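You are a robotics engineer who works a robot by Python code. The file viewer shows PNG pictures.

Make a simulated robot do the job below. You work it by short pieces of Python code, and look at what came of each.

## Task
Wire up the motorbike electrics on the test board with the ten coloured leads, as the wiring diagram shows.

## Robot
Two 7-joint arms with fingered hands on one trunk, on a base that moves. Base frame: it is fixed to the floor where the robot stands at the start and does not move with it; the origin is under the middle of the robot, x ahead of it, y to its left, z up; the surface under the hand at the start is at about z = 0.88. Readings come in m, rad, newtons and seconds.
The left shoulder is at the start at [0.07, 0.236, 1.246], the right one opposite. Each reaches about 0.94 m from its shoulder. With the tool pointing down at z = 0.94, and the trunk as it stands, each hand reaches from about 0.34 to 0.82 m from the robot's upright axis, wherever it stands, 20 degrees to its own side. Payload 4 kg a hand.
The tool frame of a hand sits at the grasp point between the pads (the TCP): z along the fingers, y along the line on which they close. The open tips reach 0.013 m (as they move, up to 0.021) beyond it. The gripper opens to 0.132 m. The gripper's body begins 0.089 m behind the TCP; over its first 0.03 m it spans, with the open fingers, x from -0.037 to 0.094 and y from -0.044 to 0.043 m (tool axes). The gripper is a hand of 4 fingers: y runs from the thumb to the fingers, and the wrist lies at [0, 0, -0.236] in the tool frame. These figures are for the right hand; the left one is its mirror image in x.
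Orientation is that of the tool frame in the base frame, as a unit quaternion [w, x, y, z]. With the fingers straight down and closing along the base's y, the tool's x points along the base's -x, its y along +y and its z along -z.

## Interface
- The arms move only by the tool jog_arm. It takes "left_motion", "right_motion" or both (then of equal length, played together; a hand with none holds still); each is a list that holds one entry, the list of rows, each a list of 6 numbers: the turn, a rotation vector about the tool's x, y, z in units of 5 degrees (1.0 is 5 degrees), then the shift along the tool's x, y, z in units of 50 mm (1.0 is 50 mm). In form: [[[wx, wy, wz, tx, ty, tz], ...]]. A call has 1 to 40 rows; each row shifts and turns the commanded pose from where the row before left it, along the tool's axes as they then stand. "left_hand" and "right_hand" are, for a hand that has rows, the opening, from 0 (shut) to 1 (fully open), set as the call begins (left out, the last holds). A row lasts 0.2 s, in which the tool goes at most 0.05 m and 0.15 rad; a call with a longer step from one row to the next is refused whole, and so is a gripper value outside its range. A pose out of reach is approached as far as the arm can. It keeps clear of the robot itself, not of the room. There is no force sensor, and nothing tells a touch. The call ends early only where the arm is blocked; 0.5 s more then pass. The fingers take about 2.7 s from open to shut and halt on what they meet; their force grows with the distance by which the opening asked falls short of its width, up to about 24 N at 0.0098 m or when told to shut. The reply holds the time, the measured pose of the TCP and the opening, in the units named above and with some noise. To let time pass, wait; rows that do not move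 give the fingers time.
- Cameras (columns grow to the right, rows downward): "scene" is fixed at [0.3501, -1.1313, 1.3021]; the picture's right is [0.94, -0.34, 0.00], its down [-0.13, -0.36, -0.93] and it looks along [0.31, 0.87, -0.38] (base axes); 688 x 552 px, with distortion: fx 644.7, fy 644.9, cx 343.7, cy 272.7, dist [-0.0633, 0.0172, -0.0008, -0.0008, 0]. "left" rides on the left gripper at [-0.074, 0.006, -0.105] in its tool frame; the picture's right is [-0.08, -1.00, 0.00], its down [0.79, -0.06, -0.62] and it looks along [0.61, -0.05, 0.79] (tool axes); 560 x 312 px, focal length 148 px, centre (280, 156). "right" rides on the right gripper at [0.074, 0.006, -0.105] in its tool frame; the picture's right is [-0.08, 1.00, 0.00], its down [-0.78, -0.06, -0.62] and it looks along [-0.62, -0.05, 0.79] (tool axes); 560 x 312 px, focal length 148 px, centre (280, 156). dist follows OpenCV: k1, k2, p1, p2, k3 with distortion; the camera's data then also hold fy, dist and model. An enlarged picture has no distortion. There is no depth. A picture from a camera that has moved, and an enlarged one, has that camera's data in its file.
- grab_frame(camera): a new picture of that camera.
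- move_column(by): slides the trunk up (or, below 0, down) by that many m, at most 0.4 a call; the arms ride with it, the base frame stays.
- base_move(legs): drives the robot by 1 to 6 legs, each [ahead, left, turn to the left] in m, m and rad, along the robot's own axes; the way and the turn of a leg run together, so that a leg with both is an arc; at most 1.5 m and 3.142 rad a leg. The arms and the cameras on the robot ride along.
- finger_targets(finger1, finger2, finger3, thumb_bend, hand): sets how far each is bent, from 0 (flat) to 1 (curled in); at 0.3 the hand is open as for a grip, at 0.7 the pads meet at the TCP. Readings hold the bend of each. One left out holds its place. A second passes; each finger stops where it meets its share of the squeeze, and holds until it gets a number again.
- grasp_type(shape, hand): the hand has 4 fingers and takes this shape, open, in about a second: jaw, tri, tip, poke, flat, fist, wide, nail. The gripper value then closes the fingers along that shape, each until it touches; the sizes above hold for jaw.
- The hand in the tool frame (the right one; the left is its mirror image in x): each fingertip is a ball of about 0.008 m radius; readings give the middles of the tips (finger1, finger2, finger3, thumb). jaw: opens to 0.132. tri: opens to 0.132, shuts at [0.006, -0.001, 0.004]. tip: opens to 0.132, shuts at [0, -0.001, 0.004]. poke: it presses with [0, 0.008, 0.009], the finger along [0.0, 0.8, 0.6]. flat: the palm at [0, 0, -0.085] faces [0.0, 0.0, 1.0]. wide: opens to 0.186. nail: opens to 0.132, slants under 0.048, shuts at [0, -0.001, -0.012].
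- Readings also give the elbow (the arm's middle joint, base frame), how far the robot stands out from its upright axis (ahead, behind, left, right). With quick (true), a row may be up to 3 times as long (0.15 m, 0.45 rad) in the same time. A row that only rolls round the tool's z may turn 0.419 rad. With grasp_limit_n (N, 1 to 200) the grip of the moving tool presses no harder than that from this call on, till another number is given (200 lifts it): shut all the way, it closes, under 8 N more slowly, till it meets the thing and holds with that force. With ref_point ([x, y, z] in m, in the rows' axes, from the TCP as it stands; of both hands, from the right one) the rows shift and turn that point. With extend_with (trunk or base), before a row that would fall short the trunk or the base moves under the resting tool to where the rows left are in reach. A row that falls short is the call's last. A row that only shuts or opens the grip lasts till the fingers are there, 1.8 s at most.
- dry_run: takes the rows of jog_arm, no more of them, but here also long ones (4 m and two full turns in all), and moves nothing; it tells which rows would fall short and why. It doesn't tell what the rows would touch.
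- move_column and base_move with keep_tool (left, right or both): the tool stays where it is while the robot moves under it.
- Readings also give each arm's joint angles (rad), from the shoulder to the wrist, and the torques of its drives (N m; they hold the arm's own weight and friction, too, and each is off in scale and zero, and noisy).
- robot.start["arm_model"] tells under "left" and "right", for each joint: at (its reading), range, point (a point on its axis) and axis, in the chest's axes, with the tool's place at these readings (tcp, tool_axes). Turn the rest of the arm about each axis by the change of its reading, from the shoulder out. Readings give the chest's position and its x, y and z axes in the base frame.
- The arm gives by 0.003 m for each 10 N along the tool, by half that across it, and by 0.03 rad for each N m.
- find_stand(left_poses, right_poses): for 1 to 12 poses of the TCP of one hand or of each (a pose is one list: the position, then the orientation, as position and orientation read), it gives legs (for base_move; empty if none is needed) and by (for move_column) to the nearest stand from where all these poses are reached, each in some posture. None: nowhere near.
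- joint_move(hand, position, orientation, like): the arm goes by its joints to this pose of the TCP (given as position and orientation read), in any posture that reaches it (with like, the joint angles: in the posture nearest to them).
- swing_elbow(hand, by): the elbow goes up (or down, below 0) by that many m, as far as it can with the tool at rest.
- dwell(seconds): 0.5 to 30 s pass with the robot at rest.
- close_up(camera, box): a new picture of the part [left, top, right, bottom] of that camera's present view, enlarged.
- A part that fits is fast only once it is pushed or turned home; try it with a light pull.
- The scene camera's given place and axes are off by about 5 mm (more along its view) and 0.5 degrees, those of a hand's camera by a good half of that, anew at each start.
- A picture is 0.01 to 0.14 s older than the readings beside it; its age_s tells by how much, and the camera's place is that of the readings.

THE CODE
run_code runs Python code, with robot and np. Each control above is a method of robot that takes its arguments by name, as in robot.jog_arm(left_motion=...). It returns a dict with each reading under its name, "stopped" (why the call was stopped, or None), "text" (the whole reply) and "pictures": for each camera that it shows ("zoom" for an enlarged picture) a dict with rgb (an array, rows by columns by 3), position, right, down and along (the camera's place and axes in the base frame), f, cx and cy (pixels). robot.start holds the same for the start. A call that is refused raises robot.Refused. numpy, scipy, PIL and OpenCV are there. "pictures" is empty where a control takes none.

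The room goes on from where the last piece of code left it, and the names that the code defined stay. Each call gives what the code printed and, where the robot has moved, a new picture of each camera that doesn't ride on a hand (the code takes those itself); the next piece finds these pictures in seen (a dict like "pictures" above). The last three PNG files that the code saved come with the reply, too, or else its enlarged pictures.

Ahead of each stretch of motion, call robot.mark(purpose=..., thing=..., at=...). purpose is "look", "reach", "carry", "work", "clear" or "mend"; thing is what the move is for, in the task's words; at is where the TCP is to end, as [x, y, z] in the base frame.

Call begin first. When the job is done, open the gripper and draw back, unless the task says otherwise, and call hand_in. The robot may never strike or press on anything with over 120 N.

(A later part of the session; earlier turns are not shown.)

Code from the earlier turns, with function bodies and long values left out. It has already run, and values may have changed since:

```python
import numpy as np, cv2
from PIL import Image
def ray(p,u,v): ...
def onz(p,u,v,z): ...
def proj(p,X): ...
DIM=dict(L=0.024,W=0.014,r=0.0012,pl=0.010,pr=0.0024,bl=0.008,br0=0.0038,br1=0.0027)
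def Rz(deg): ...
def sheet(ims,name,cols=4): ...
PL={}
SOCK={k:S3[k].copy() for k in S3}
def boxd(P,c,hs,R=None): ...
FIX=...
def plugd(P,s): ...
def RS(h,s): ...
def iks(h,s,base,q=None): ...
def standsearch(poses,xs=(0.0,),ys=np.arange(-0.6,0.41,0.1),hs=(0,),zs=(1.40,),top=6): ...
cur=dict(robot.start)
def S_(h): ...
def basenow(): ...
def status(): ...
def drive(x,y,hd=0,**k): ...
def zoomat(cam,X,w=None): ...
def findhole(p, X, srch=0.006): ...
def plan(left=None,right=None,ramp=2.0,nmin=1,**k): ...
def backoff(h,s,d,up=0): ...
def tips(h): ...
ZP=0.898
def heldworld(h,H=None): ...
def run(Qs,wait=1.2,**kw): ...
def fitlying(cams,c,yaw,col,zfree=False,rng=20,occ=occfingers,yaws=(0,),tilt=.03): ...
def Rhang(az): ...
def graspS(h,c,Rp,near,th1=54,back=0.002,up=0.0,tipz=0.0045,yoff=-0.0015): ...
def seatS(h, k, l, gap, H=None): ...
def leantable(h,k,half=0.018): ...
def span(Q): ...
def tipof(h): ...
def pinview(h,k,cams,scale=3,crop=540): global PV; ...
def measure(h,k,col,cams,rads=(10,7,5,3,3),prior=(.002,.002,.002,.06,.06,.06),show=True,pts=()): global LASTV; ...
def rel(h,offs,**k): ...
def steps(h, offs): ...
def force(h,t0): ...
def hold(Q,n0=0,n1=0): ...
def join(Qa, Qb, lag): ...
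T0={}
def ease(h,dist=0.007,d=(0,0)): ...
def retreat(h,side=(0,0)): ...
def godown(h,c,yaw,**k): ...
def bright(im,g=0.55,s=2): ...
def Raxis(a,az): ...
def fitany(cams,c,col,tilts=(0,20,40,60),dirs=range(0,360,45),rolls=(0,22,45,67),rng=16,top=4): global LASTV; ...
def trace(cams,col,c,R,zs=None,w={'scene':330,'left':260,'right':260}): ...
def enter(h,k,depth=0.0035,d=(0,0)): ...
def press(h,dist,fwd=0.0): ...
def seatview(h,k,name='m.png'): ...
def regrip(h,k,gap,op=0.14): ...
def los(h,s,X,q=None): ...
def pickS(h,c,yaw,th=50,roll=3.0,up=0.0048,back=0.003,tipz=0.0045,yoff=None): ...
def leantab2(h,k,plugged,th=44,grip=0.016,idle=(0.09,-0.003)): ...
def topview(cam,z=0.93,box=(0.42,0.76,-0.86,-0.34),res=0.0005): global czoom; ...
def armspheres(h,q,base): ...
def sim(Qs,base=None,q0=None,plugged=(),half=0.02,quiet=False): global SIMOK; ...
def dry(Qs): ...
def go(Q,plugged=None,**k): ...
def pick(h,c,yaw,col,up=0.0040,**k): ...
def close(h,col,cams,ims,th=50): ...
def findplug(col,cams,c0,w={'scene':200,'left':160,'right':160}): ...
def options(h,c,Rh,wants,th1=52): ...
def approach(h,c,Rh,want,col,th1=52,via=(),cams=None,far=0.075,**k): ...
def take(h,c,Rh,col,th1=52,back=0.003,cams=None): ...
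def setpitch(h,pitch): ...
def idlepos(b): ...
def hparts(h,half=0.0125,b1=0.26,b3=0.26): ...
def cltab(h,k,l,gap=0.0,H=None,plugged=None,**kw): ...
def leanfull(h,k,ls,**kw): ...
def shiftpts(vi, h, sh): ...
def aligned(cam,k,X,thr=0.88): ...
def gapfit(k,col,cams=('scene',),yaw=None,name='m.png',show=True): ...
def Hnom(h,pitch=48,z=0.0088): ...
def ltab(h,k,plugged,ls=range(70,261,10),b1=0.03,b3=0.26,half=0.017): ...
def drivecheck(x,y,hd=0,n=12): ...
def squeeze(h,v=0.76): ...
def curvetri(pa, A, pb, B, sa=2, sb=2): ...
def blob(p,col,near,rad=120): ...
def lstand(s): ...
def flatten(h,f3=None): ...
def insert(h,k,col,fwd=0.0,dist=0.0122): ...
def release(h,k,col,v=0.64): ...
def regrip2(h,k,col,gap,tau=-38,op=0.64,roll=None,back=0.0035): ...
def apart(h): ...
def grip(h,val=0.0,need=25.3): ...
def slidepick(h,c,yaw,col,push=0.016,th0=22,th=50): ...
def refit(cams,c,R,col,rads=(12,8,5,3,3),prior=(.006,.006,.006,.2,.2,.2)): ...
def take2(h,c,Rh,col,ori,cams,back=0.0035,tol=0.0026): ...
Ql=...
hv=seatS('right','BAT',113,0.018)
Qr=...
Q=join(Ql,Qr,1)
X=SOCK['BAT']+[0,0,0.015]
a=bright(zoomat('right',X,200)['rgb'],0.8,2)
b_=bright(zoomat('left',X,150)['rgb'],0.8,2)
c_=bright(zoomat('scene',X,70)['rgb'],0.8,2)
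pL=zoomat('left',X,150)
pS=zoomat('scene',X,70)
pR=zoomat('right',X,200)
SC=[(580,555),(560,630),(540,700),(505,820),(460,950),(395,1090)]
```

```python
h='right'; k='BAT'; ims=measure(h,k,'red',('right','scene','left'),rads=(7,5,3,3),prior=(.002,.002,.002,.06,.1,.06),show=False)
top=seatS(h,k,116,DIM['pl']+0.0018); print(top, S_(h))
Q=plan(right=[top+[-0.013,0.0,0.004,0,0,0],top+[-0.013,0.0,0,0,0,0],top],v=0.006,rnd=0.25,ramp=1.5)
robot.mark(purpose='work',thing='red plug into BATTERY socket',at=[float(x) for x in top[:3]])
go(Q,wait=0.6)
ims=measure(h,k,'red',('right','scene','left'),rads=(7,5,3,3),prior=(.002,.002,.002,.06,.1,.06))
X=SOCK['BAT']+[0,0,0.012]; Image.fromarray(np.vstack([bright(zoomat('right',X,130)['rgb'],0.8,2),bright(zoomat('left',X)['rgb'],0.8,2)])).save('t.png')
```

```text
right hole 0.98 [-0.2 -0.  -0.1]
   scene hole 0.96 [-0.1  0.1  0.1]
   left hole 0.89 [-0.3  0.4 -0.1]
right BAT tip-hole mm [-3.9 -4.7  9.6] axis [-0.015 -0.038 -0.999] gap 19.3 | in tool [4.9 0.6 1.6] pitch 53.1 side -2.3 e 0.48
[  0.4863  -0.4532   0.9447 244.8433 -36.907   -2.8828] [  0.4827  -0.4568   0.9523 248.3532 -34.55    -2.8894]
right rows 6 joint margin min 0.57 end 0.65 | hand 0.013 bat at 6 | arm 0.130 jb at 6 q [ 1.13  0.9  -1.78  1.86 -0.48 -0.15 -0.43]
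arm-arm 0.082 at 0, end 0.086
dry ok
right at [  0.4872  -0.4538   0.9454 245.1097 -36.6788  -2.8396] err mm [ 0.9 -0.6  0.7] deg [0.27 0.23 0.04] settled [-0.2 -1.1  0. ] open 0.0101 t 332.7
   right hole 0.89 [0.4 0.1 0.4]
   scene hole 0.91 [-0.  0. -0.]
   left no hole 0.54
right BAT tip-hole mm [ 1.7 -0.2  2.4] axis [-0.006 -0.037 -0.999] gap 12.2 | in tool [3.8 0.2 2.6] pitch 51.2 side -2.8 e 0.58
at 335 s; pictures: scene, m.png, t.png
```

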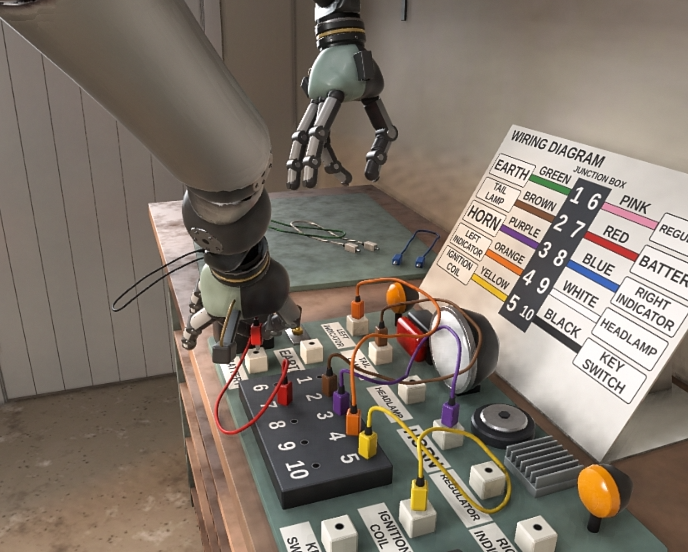

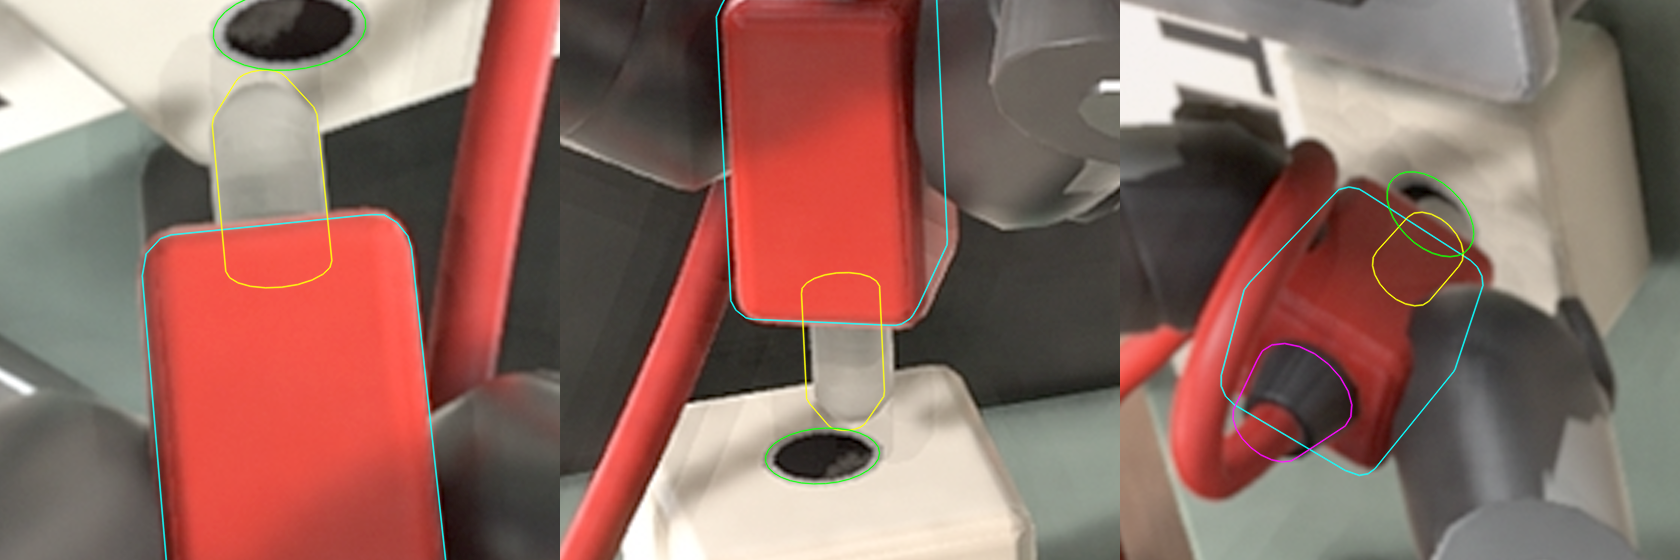

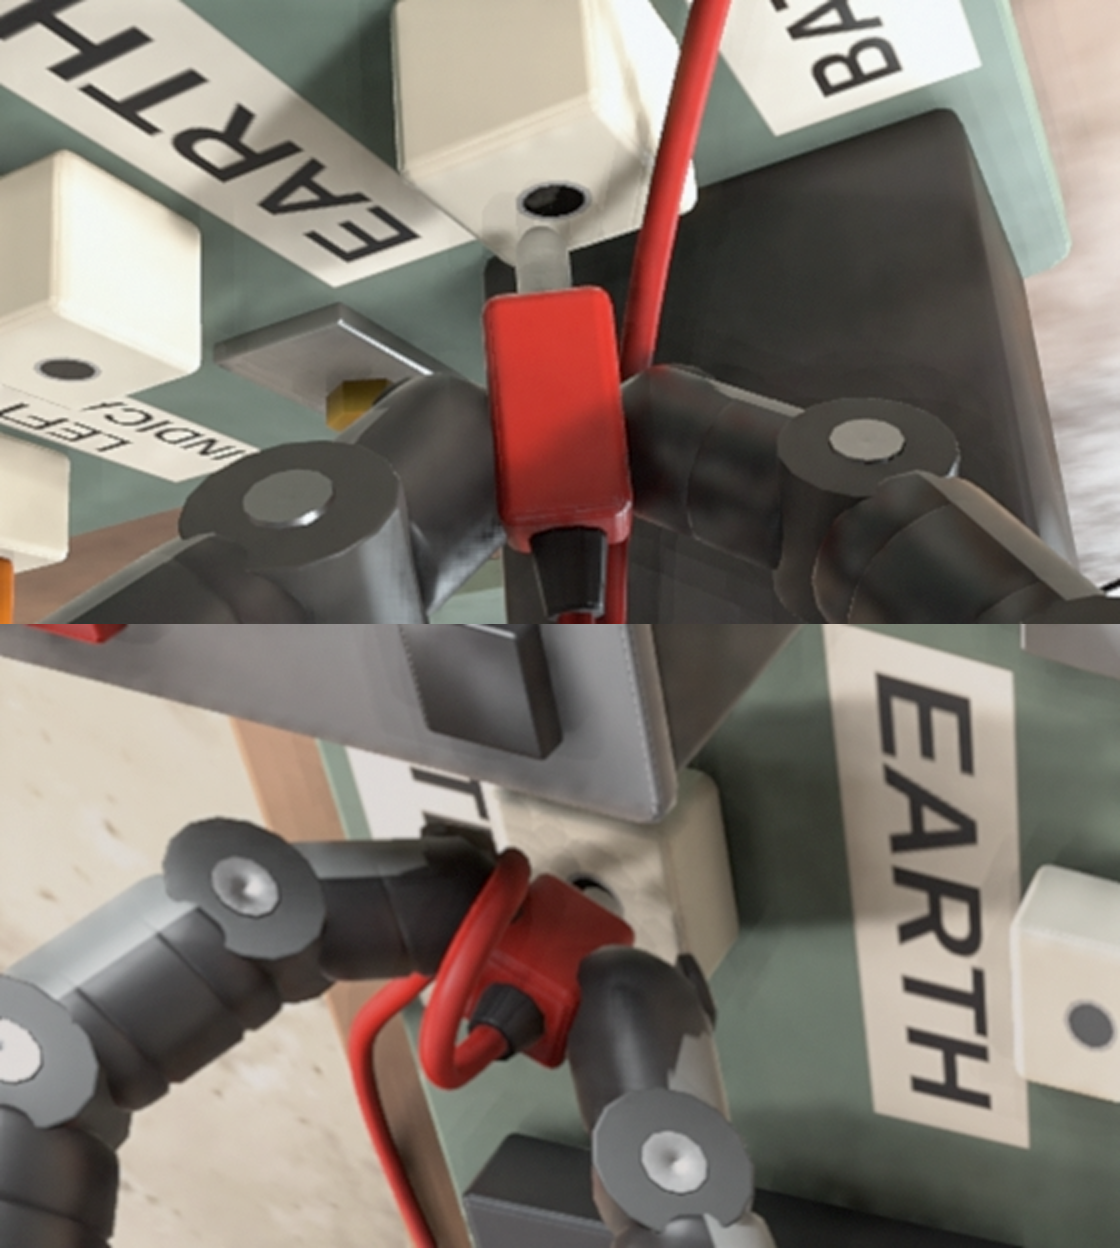

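```python
insert('right','BAT','red',fwd=0.0,dist=0.0128); gapfit('BAT','red'); print(tips('right').round(4))
```

```text
right at [  0.4874  -0.4541   0.9393 244.7033 -38.986   -3.7438] err mm [ 2.1  0.5 -0.3] deg [ 0.06 -0.24 -0.15] settled [ 1.1  0.8 -1.1] open 0.0098 t 335.8
force [-0.3  0.3 -2.8]
tip-hole [ 2.1  0.6 -3.8]
right at [  0.4879  -0.4529   0.9367 244.83   -39.5379  -3.4866] err mm [ 0.4  1.1 10.2] deg [ 0.13 -0.55  0.26] settled [ 1.3 -1.1  0.7] open 0.0103 t 337.0
force [  1.3   2.  -21.4] dz -2.6
BAT red gap 3.2 xy [-0.1  0. ] axis [-0.014  0.003 -1.   ] e 0.56 []
[[ 0.4082 -0.4361  0.9231]
 [ 0.4785 -0.4453  0.9343]
 [ 0.4242 -0.4051  0.9524]
 [ 0.4991 -0.4557  0.9341]]
at 337 s; pictures: scene, t.png, m.png
```

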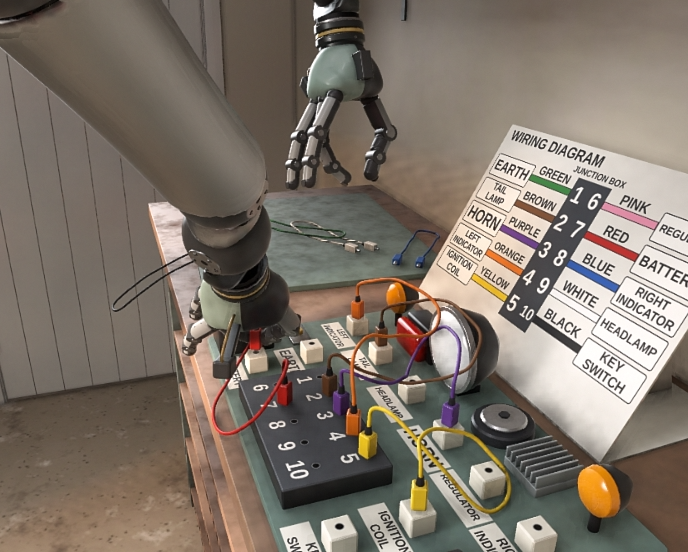

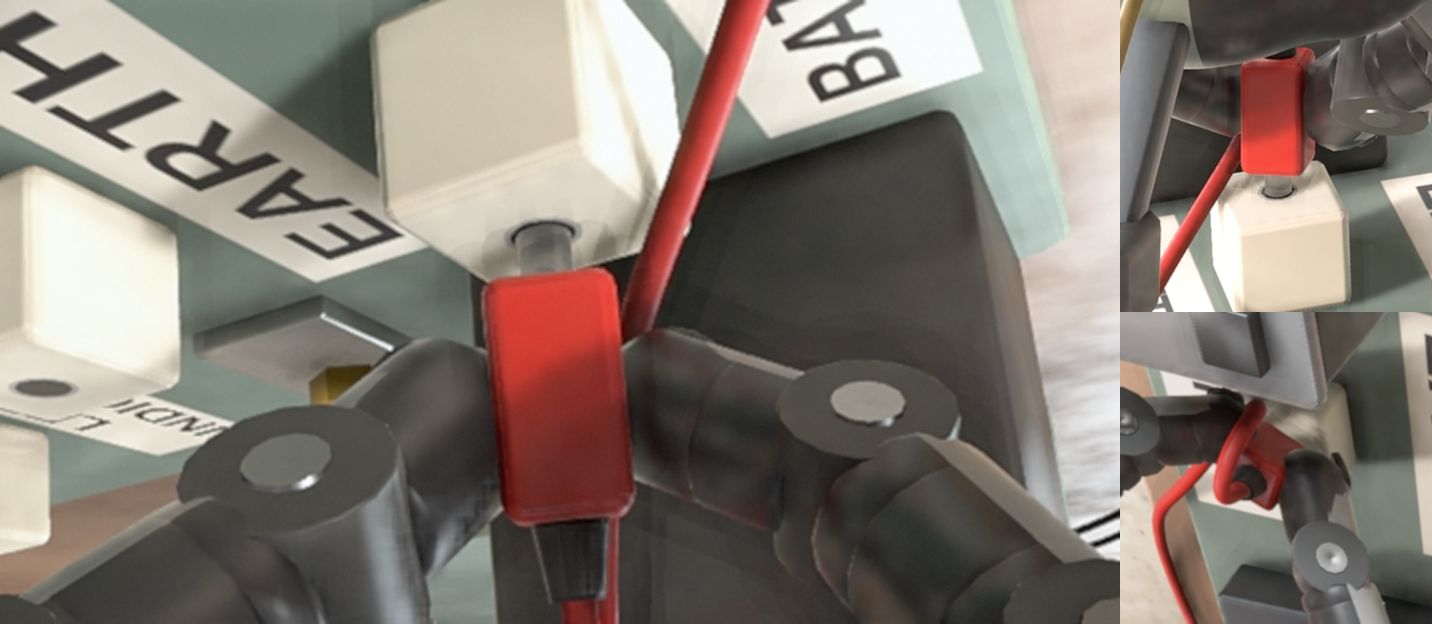

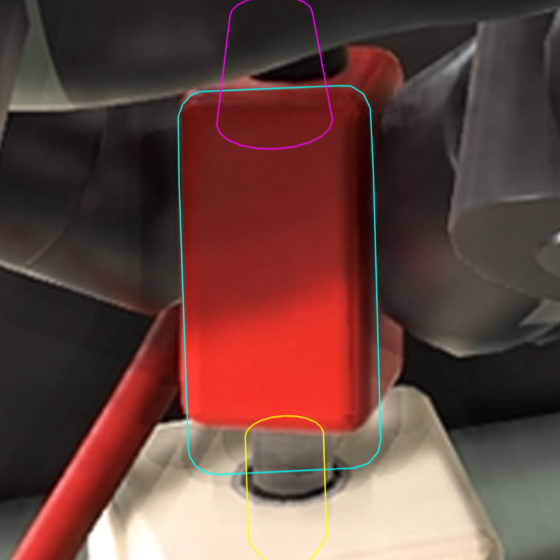

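```python
ims=measure(h,k,'red',('right','scene','left'),rads=(10,7,5,3,3),prior=(.003,.003,.003,.1,.2,.1))
s=S_(h); R=RS(h,s); print(s,{nm:min((round(float((boxd(S[:,:3]@R.T+s[:3],*FIX[f])-S[:,3]).min())*1000),f) for f in FIX) for nm,S in hparts(h).items()}, {nm:round(float((plugd(S[:,:3]@R.T+s[:3],SOCK['7'])-S[:,3]).min())*1000) for nm,S in hparts(h).items()})
X=SOCK['BAT']+[-0.02,-0.02,0.02]; Image.fromarray(np.vstack([bright(zoomat('left',SOCK['BAT']+[0,0,0.02],60)['rgb'],0.7,2),bright(zoomat('left',X,200)['rgb'],0.8,2)])).save('t.png')
```

```text
right no hole 0.48
   scene no hole 0.48
   left no hole 0.51
right BAT tip-hole mm [ 1.6  1.6 -4.5] axis [ 0.015  0.037 -0.999] gap 5.3 | in tool [3.6 1.2 0.3] pitch 52.7 side -2.7 e 0.52
[  0.4879  -0.4529   0.9367 244.83   -39.5379  -3.4866] {'f2': (9, 'sBAT'), 'th': (8, 'sBAT'), 'f1': (29, 'board'), 'f3': (12, 'bat'), 'body': (41, 'jb')} {'f2': 92, 'th': 56, 'f1': 78, 'f3': 109, 'body': 31}
at 337 s; pictures: m.png, t.png
```

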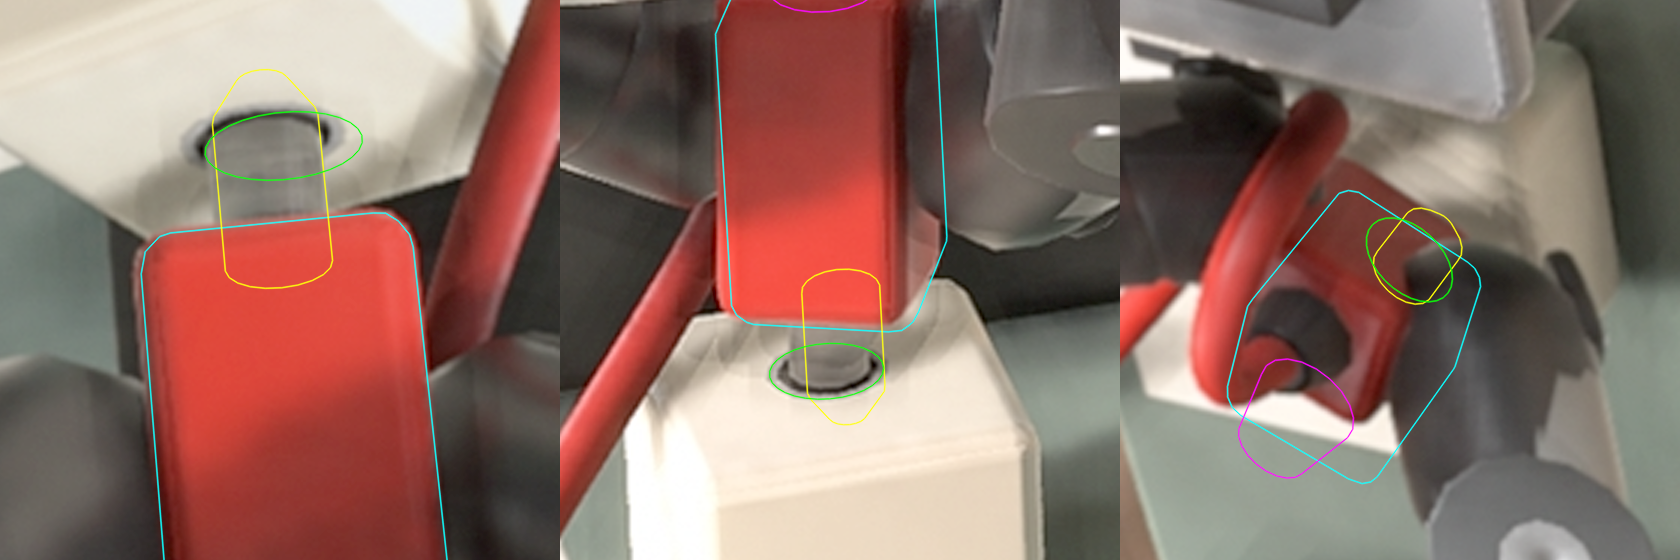

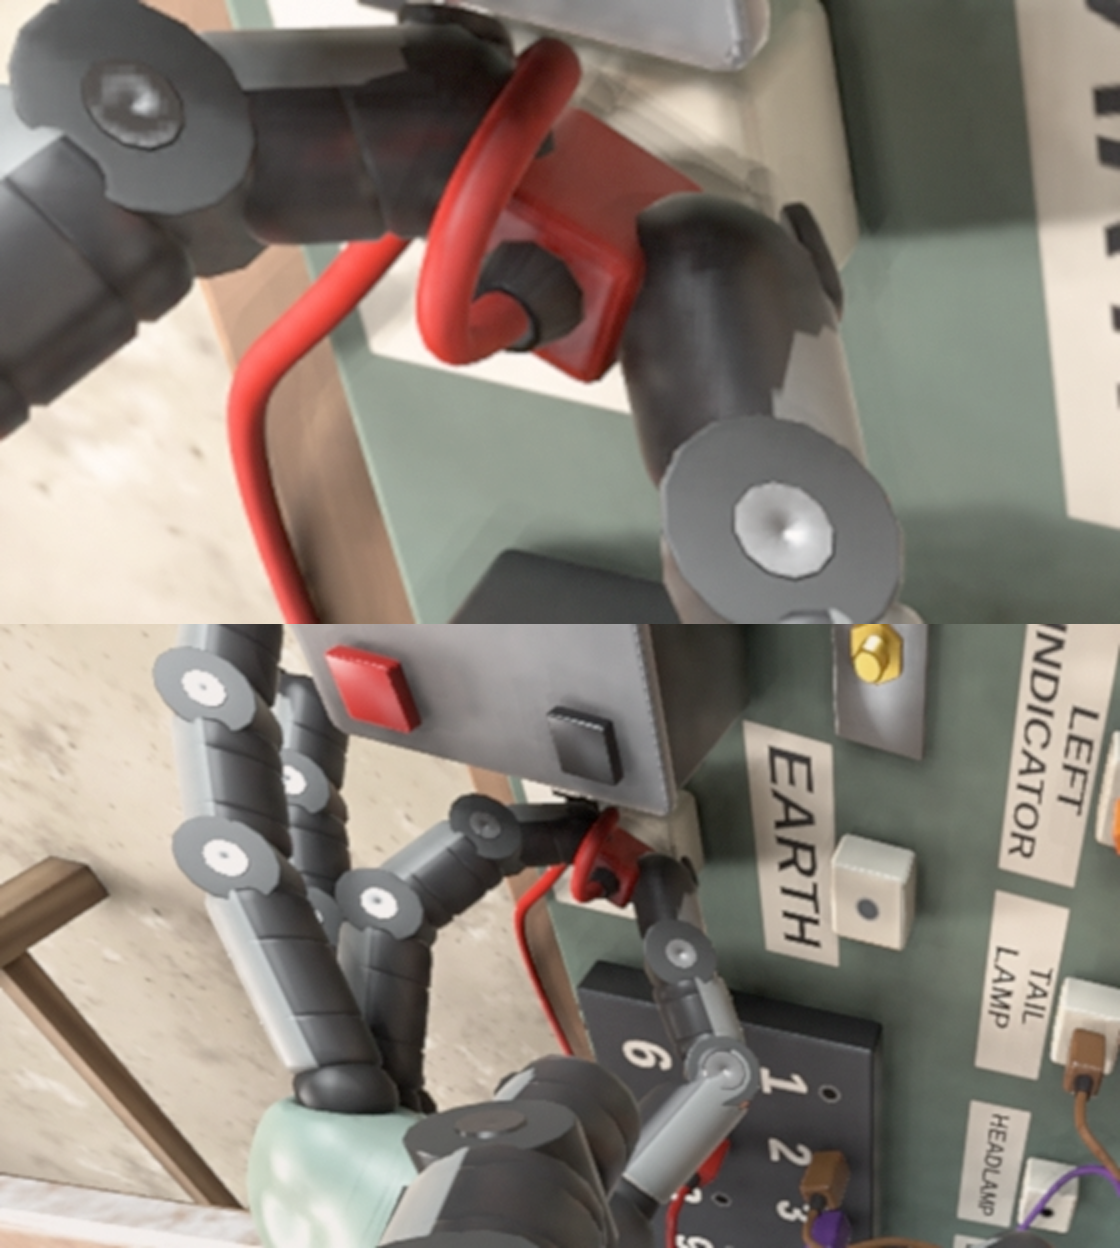

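```python
pL=zoomat('left',SOCK['BAT']+[0,0,0.02],60); pL['position']=pL['position']+np.array([-0.0003,0.0004,-0.0001])
for nm,uv,x in(('shoulder centre',(555,285),0.0053+0.0235),('boot top',(503,318),0.0053+0.0315)):
    P=onz(pL,uv[0]/2,uv[1]/2,SOCK['BAT'][2]+x); d=P-SOCK['BAT']; print(nm,(d*1000).round(1),'tilt',np.degrees(d[:2]/d[2]).round(1))
c0=SOCK['BAT']+[0.0005,0.002,0.017]; R0=Raxis(np.array([-0.03,-0.1,-1.0]),245)
c1,R1,ims=refit(('left','right','scene'),c0,R0,'red',rads=(6,4,3,3),prior=(.002,.002,.002,.1,.1,.1)); sheet(ims,'m.png',3); print((c1-SOCK['BAT'])*1000)
```

```text
shoulder centre [ 4.   8.  28.8] tilt [ 8.  15.9]
boot top [ 2.9  8.6 36.8] tilt [ 4.6 13.4]
red [ 0.4852 -0.4549  0.9345] axis [-0.06  -0.109 -0.992] az -112 e 0.41
[ 0.8309  0.7439 17.3634]
at 337 s; pictures: m.png
```

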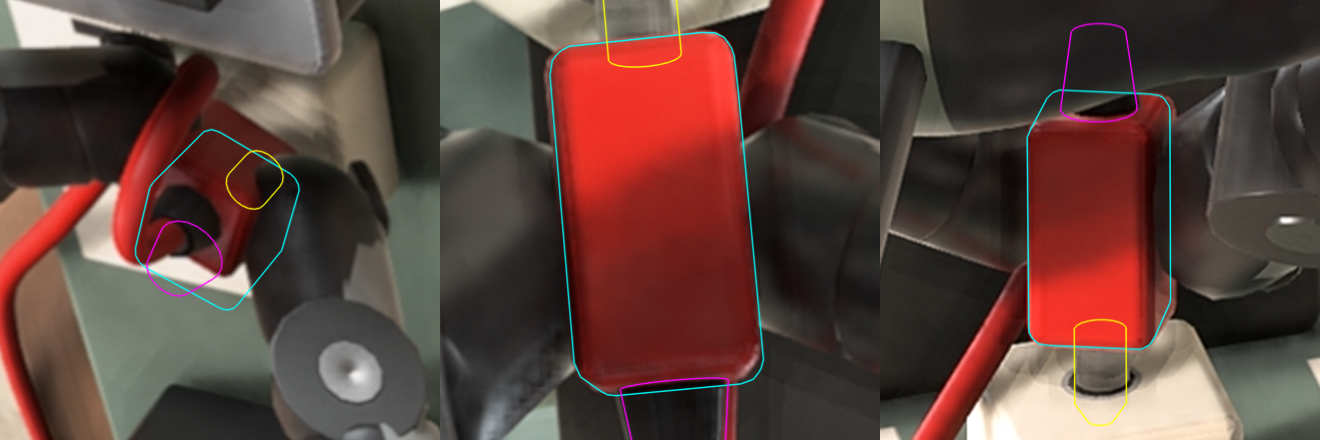

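```python
shs=[]
for kk in('EARTH','1'):
    ph=zoomat('left',SOCK[kk]); uv,s_,Y=findhole(ph,SOCK[kk],0.007); o,d=ray(ph,*uv); v=SOCK[kk]-o; sh=v-d*(v@d); Pz=onz(ph,*uv,SOCK[kk][2]); print(kk,s_,(sh*1000).round(1),((SOCK[kk]-Pz)*1000).round(1)); shs.append(SOCK[kk]-Pz)
sh=shs[0]; pL=zoomat('left',SOCK['BAT']+[0,0,0.02],60)
for nm,uv,x in(('shoulder centre',(555,285),0.0053+0.0235),('boot top',(503,318),0.0053+0.0315)):
    P=onz(pL,uv[0]/2,uv[1]/2,SOCK['BAT'][2]+x)+sh; d=P-SOCK['BAT']; print(nm,(d*1000).round(1),'tilt',np.degrees(d[:2]/d[2]).round(1))
print(cur['right_position'],cur['left_position'])
```

```text
EARTH 0.9767345190048218 [ 0.2 -1.6  0.8] [ 0. -2.  0.]
1 0.9423937201499939 [ 0.4 -1.3  1. ] [ 0.2 -2.1  0. ]
shoulder centre [ 4.3  5.5 28.8] tilt [ 8.5 11. ]
boot top [ 3.2  6.2 36.8] tilt [5.  9.6]
[ 0.4879 -0.4529  0.9367] [ 0.6326 -0.3988  1.1124]
at 337 s; pictures: 1985_zoom.png, 1987_zoom.png, 1989_zoom.png
```

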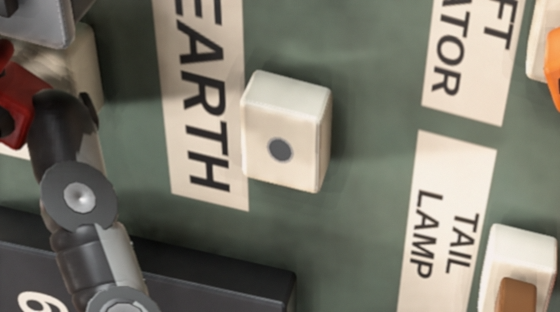

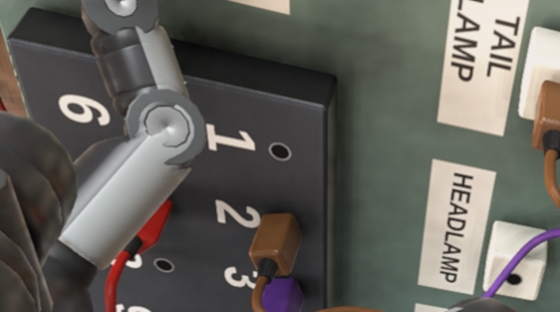

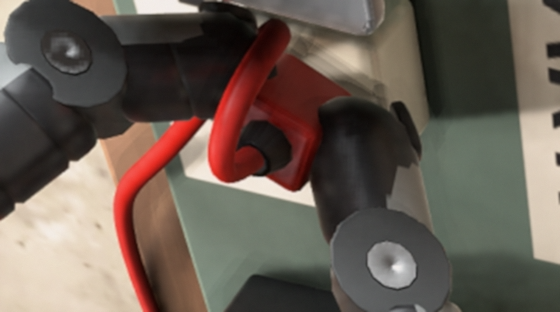

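```python
robot.mark(purpose='mend',thing='red plug in BATTERY socket',at=[0.4862,-0.456,0.937])
s=S_(h); d=np.array([-0.0013,-0.0024,0.0085,0,-5.0,0]); run({h:np.array([s,s+d*[0.2,0.2,0.55,0,0.2,0],s+d*[0.7,0.7,0.95,0,0.7,0],s+d])},wait=0.6); print(force(h,T0[h]))
def tiltview(cam,k,gap,ref,w=60):
    ph=zoomat(cam,SOCK[ref]); uv,s_,Y=findhole(ph,SOCK[ref],0.007); sh=SOCK[ref]-onz(ph,*uv,SOCK[ref][2]); p=zoomat(cam,SOCK[k]+[0,0,0.02],w); p['position']=p['position']+sh
    im=bright(p['rgb'],0.7,2).copy()
    for x,r in((gap+DIM['L'],0.0038),(gap+DIM['L']+DIM['bl'],0.0027)):
        ring=SOCK[k]+np.array([[r*np.cos(a),r*np.sin(a),x] for a in np.linspace(0,6.283,30)]); cv2.polylines(im,[np.round(((proj(p,ring)+.5)*2-.5)*16).astype(np.int32)],True,(0,255,0),1,cv2.LINE_AA,4)
    print('ref hole',round(s_,2),(sh*1000).round(1)); return im
Image.fromarray(tiltview('left','BAT',0.0053,'EARTH')).save('m.png'); seatview(h,k,'t.png')
```

```text
right at [  0.4842  -0.4555   0.9388 244.547  -44.0292  -3.6075] err mm [-2.4 -0.2 -6.4] deg [-0.28  0.51 -0.12] settled [-0.9 -0.8  1.7] open 0.0097 t 338.0
[-0.7  0.  -5.2]
ref hole 0.98 [-0.7 -1.2  0. ]
at 338 s; pictures: scene, m.png, t.png
```

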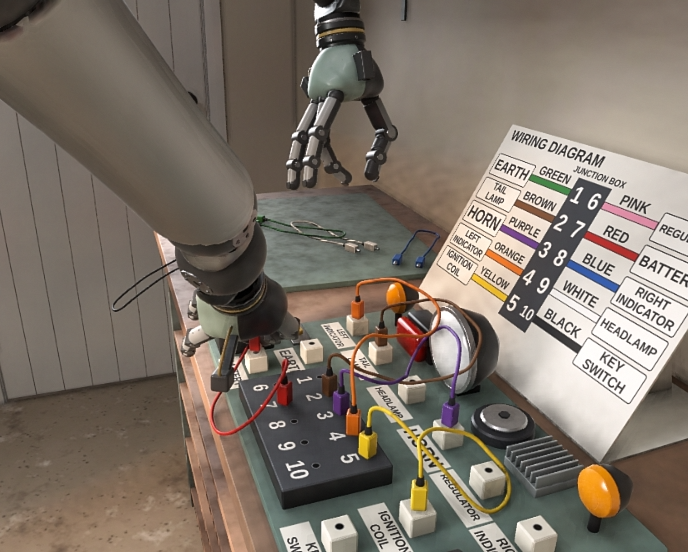

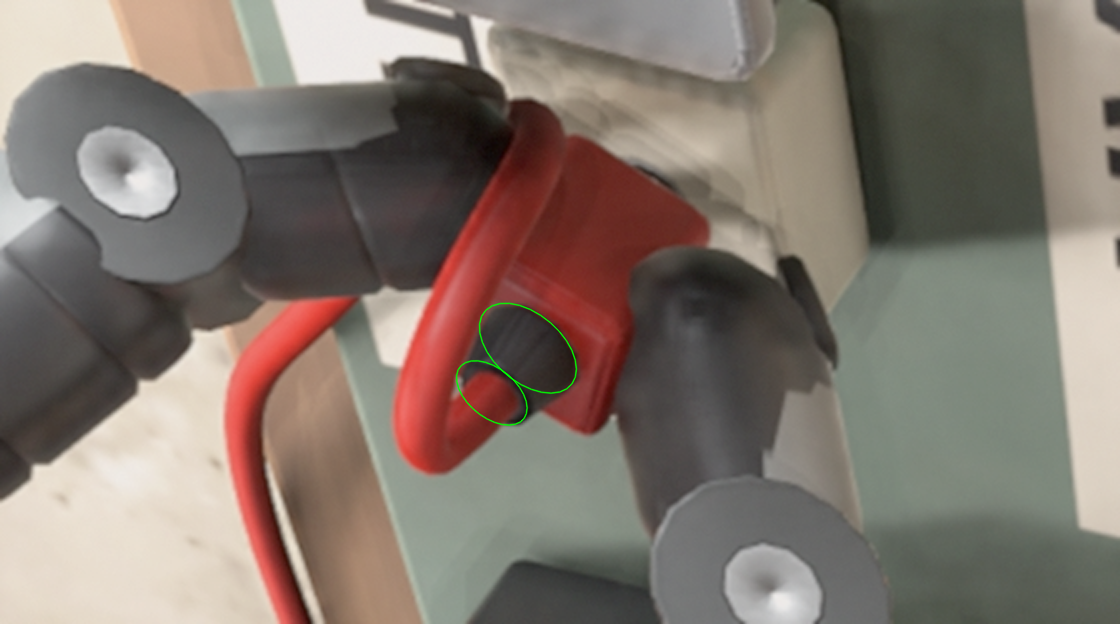

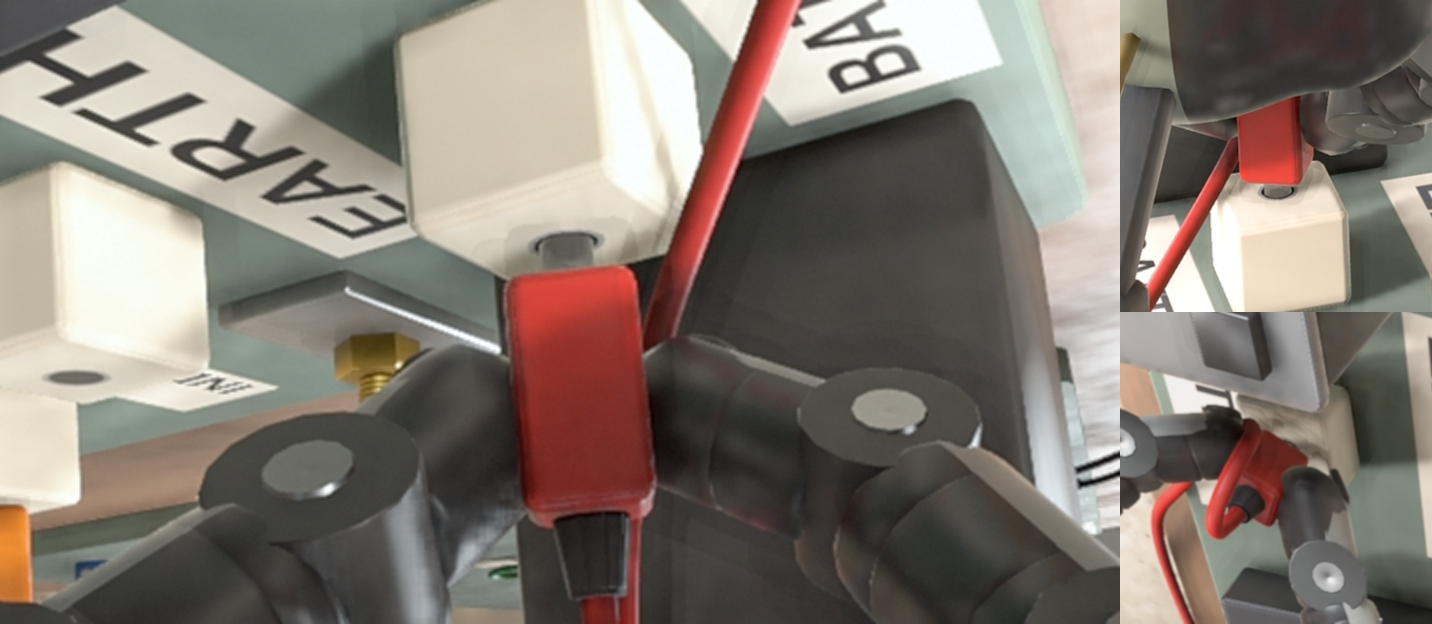

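```python
robot.mark(purpose='work',thing='red plug into BATTERY socket',at=[0.4842,-0.4555,0.933])
press(h,0.0112,-0.0018); Image.fromarray(tiltview('left','BAT',0.0,'EARTH')).save('m.png'); seatview(h,k,'t.png'); gapfit('BAT','red',show=False);
```

```text
right at [  0.4856  -0.4568   0.9317 244.6543 -44.4743  -3.3571] err mm [2.2 0.4 4.1] deg [ 0.11 -0.45  0.25] settled [ 0.8 -0.3 -0.4] open 0.0097 t 339.3
force [ -2.6  -3.9 -12.4] dz -7.1
ref hole 0.98 [-0.9 -1.5  0. ]
BAT red gap -0.2 xy [ 0. -0.] axis [ 0.003 -0.002 -1.   ] e 0.20 []
at 339 s; pictures: scene, m.png, t.png
```

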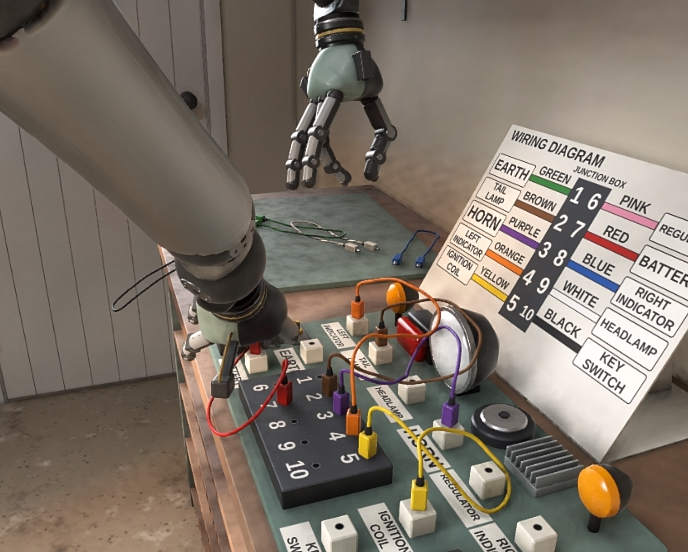

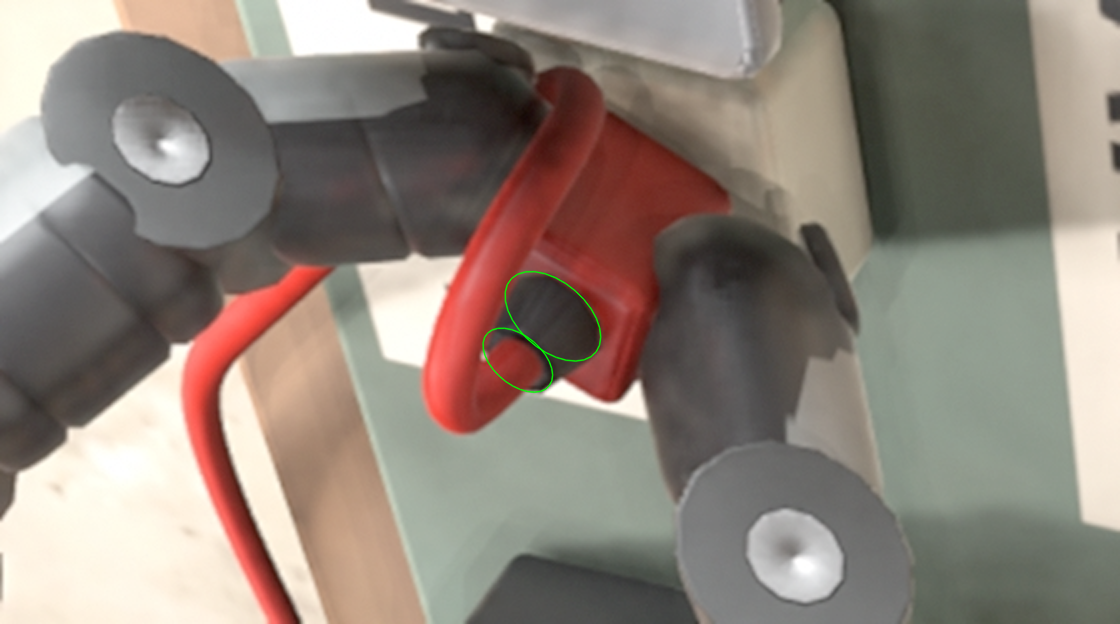

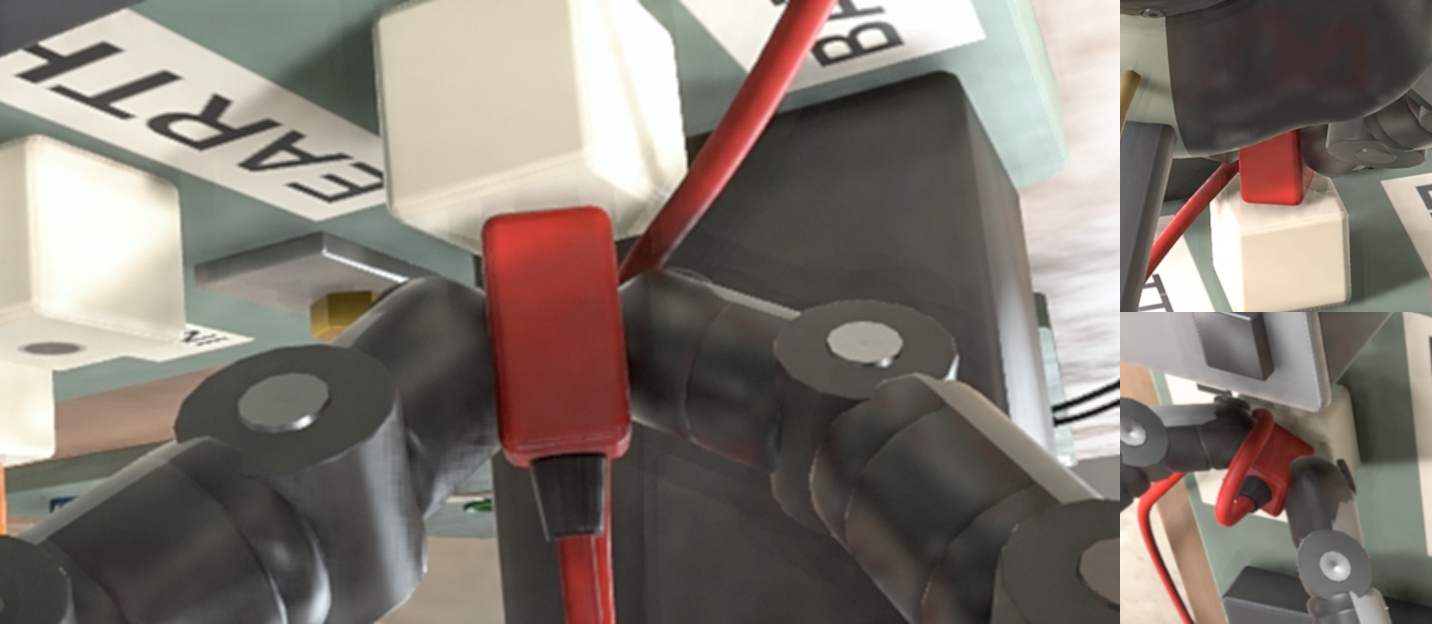

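```python
press(h,0.0014); ease(h,0.0085,d=(0.0004,0.0012)); gapfit('BAT','red',show=False); release('right','BAT','red')
ims=[]
for i in(0,1):
    c,yaw=PL[('green',i)]; print(c,yaw)
c,yaw=PL[('green',0)]; yaw=138; g=pickS('right',c,yaw); g1=pickS('right',c,yaw,th=22)
tk=graspS('left',np.array([0.64,-0.05,0.913]),Rhang(-240),-240,th1=52,yoff=0,back=0.003)
o=standsearch([('right',g),('right',g1),('right',np.r_[0.68,0.02,1.34,85,52,0]),('left',tk)],xs=(0.03,0.08),ys=np.arange(-0.4,0.41,0.1),hs=(-15,0,15),zs=(1.43,),top=8)
```

```text
right at [  0.4868  -0.4554   0.9314 244.5812 -44.6909  -3.4611] err mm [1.2 1.4 1.1] deg [-0.07 -0.22 -0.1 ] settled [ 2.   1.  -0.4] open 0.0098 t 339.8
force [ -0.8  -1.7 -20.4] dz -0.3
right at [  0.4851  -0.4554   0.9333 244.4548 -44.0486  -3.6046] err mm [-2.1 -1.2 -6.6] deg [-0.13  0.64 -0.14] settled [ 1.2  1.6 -0.1] open 0.0098 t 340.5
force [-2.8 -3.9 -2.4] dz 1.9
BAT red gap -0.3 xy [ 0.1 -0. ] axis [ 0.    -0.002 -1.   ] e 0.28 []
right [0.27, 0.64, 0.27, 0.64]
[0.6039 0.097  0.8973] 132.4831182345259
[0.629  0.128  0.8973] 142
(0.25, 0.08, np.float64(0.1), 15, 1.43, [0.48, 0.42, 0.26, 0.25])
(0.15, 0.08, np.float64(-0.0), 15, 1.43, [0.47, 0.41, 0.15, 0.5])
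(0.11, 0.08, np.float64(-0.1), 15, 1.43, [0.2, 0.4, 0.11, 0.67])
(0.08, 0.03, np.float64(0.1), 15, 1.43, [0.2, 0.4, 0.32, 0.08])
at 342 s; pictures: scene, 2027_zoom.png
```

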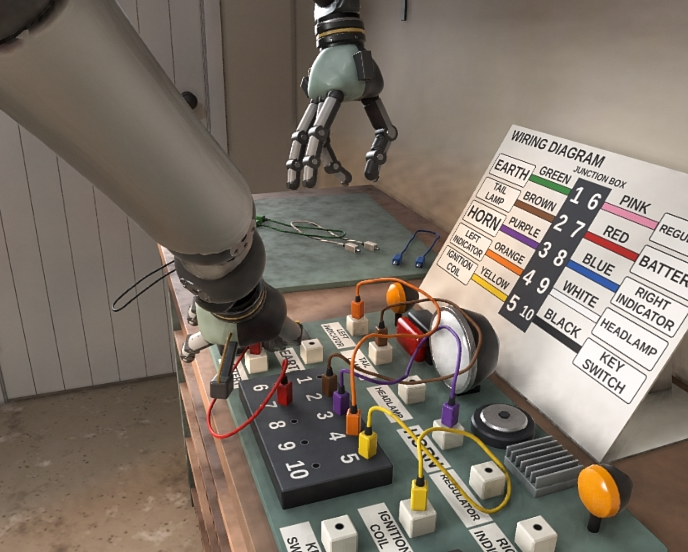

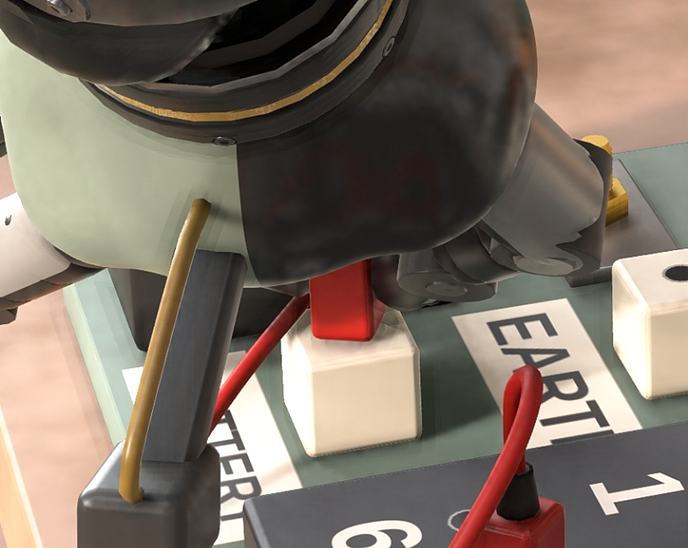

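```python
def prestand(s,B):
    # the pose now that the drive to B=(x,y,heading deg) turns into s
    b=basenow(); s=np.array(s,float); dh=B[2]-np.degrees(b[2]); p=Rz(-dh)[:2,:2]@(s[:2]-np.array(B[:2]))+np.array(b[:2]); return np.r_[p,s[2],s[3]-dh,s[4:]]
B=(0.08,0.06,15)
pre=backoff('right',g1,0.03,0.0); pre[2]=1.07; ER=prestand(pre,B); EL=prestand([0.53,0.47,1.13,-232,-35,0],B); print(ER,EL)
s=S_('right'); u=Rz(s[3])[:,0]
Qr=plan(right=[s+np.r_[u*0.018+[0,0,0.012],0,0,0],s+np.r_[u*0.035+[0,0,0.06],0,0,0],np.array([0.48,-0.49,1.08,205,-20,0]),ER],rnd=0.7,v=0.035,ramp=2.5)
Ql=plan(left=[EL],v=0.04,ramp=2.5)
robot.mark(purpose='reach',thing='green lead, first plug',at=[float(x) for x in g1[:3]])
Q=join(Ql,Qr,0)
if go(Q,wait=0.2):
    drivecheck(*B)
    ims=[]
    for i in(0,1):
        c,yaw,im=fitlying(('scene',),*PL[('green',i)],'green',rng=5,yaws=(-8,0,8,16)); ims+=im; PL[('green',i)]=(c,yaw)
    sheet(ims,'t.png',2)
```

```text
[  0.5316  -0.4702   1.07   124.4806  21.9683  -3.2351] [   0.548    -0.0762    1.13   -246.7307  -35.        0.    ]
left rows 22 joint margin min 0.47 end 0.51 | hand 0.123 shelf at 0 | arm 0.121 shelf at 0 q [ 1.51  1.24 -1.62  1.82 -0.95  0.29 -0.53]
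right rows 22 joint margin min 0.13 end 0.32 | hand 0.002 pBAT at 0 | arm 0.103 jb at 0 q [ 1.58  0.61 -1.81  1.57 -1.15  0.35  1.98]
arm-arm 0.107 at 0, end 0.289
dry ok
left at [   0.5496   -0.0782    1.1304 -246.7693  -34.7271   -0.0237] err mm [ 1.7 -2.   0.4] deg [-0.04  0.27 -0.02] settled [ 0.4 -0.8 -0.7] open 0.0851 t 347.0
right at [  0.5309  -0.4692   1.0699 124.7375  21.791   -3.2407] err mm [-0.7  1.  -0.1] deg [ 0.26 -0.18 -0.01] settled [-0.7 -0.7  1.9] open 0.0847 t 347.0
[('left', (0.216, 'mat', np.float64(0.0))), ('right', (0.061, 'shelf', np.float64(1.0)))]
green [0.6023 0.0983 0.8973] [129.2   0.2  -0. ] offs [] e 0.33
green [0.6283 0.1208 0.8973] [151.2   0.1  -0. ] offs [] e 0.38
at 347 s; pictures: scene, t.png
```

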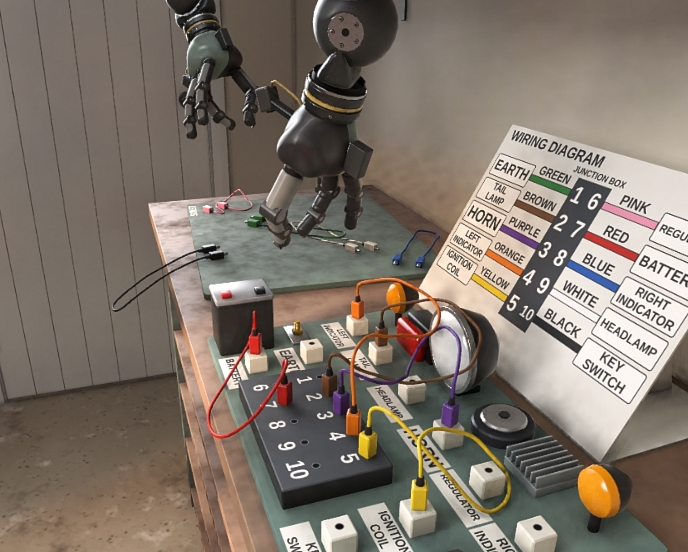

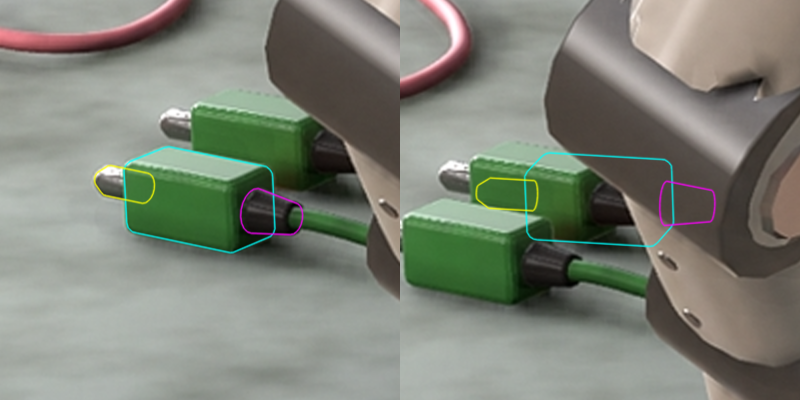

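```python
r=drive(*B); print(r.get('stopped')); status()
h='right'; c,yaw=PL[('green',0)]; g1=pickS(h,c,yaw,th=22)
Q=plan(right=[backoff(h,g1,0.03,0.05),backoff(h,g1,0.012,0.02)],rnd=1.0,v=0.035,ramp=2.5)
if go(Q,wait=0.6,right_hand=0.18):
    c,yaw,ims=fitlying((h,),c,yaw,'green',rng=10); c1_,y1_,ims1=fitlying((h,),np.array([0.625,0.128,ZP]),138,'green',rng=14,yaws=(-10,0,10)); sheet(ims+ims1,'t.png',4)
    print('neighbour along, across',(Rz(yaw).T@(c1_-c)*1000).round(1))
    pl=zoomat(h,np.array([0.63,0.08,0.9]),300); Image.fromarray(bright(pl['rgb'],0.8,2)).save('m.png')
```

```text
None
t 350.2 base [0.0811, 0.0568, 0.279] chest [0.0841, 0.0575, 1.4298]
left [   0.5313    0.4696    1.1317 -231.5128  -34.7475    0.023 ] open 0.0851 q [ 1.91  1.21 -2.12  1.86 -0.77  0.34 -0.44]
right [  0.6198   0.0883   1.0681 140.0866  21.7523  -3.1805] open 0.0847 q [ 1.58  0.62 -1.79  1.58 -1.16  0.34  1.98]
right rows 7 joint margin min 0.31 end 0.48 | hand 0.032 mat at 7 | arm 0.055 shelf at 0 q [ 1.29  0.59 -1.77  1.46 -0.98  0.14  1.99]
arm-arm 0.287 at 0, end 0.289
dry ok
right at [  0.606    0.0907   0.9369 130.537   21.8033  -3.2042] err mm [-1.1  0.3 -0.5] deg [ 0.17 -0.16  0.03] settled [ 0.2 -1.1  0.2] open 0.0233 t 352.0
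green [0.6012 0.0979 0.8975] [130.3   0.1   0.1] offs [] e 0.56
green [0.6191 0.1267 0.8974] [132.3   0.7   2.1] offs [] e 0.41
neighbour along, across [ 10.5 -32.3  -0.1]
at 352 s; pictures: scene, t.png, m.png
```

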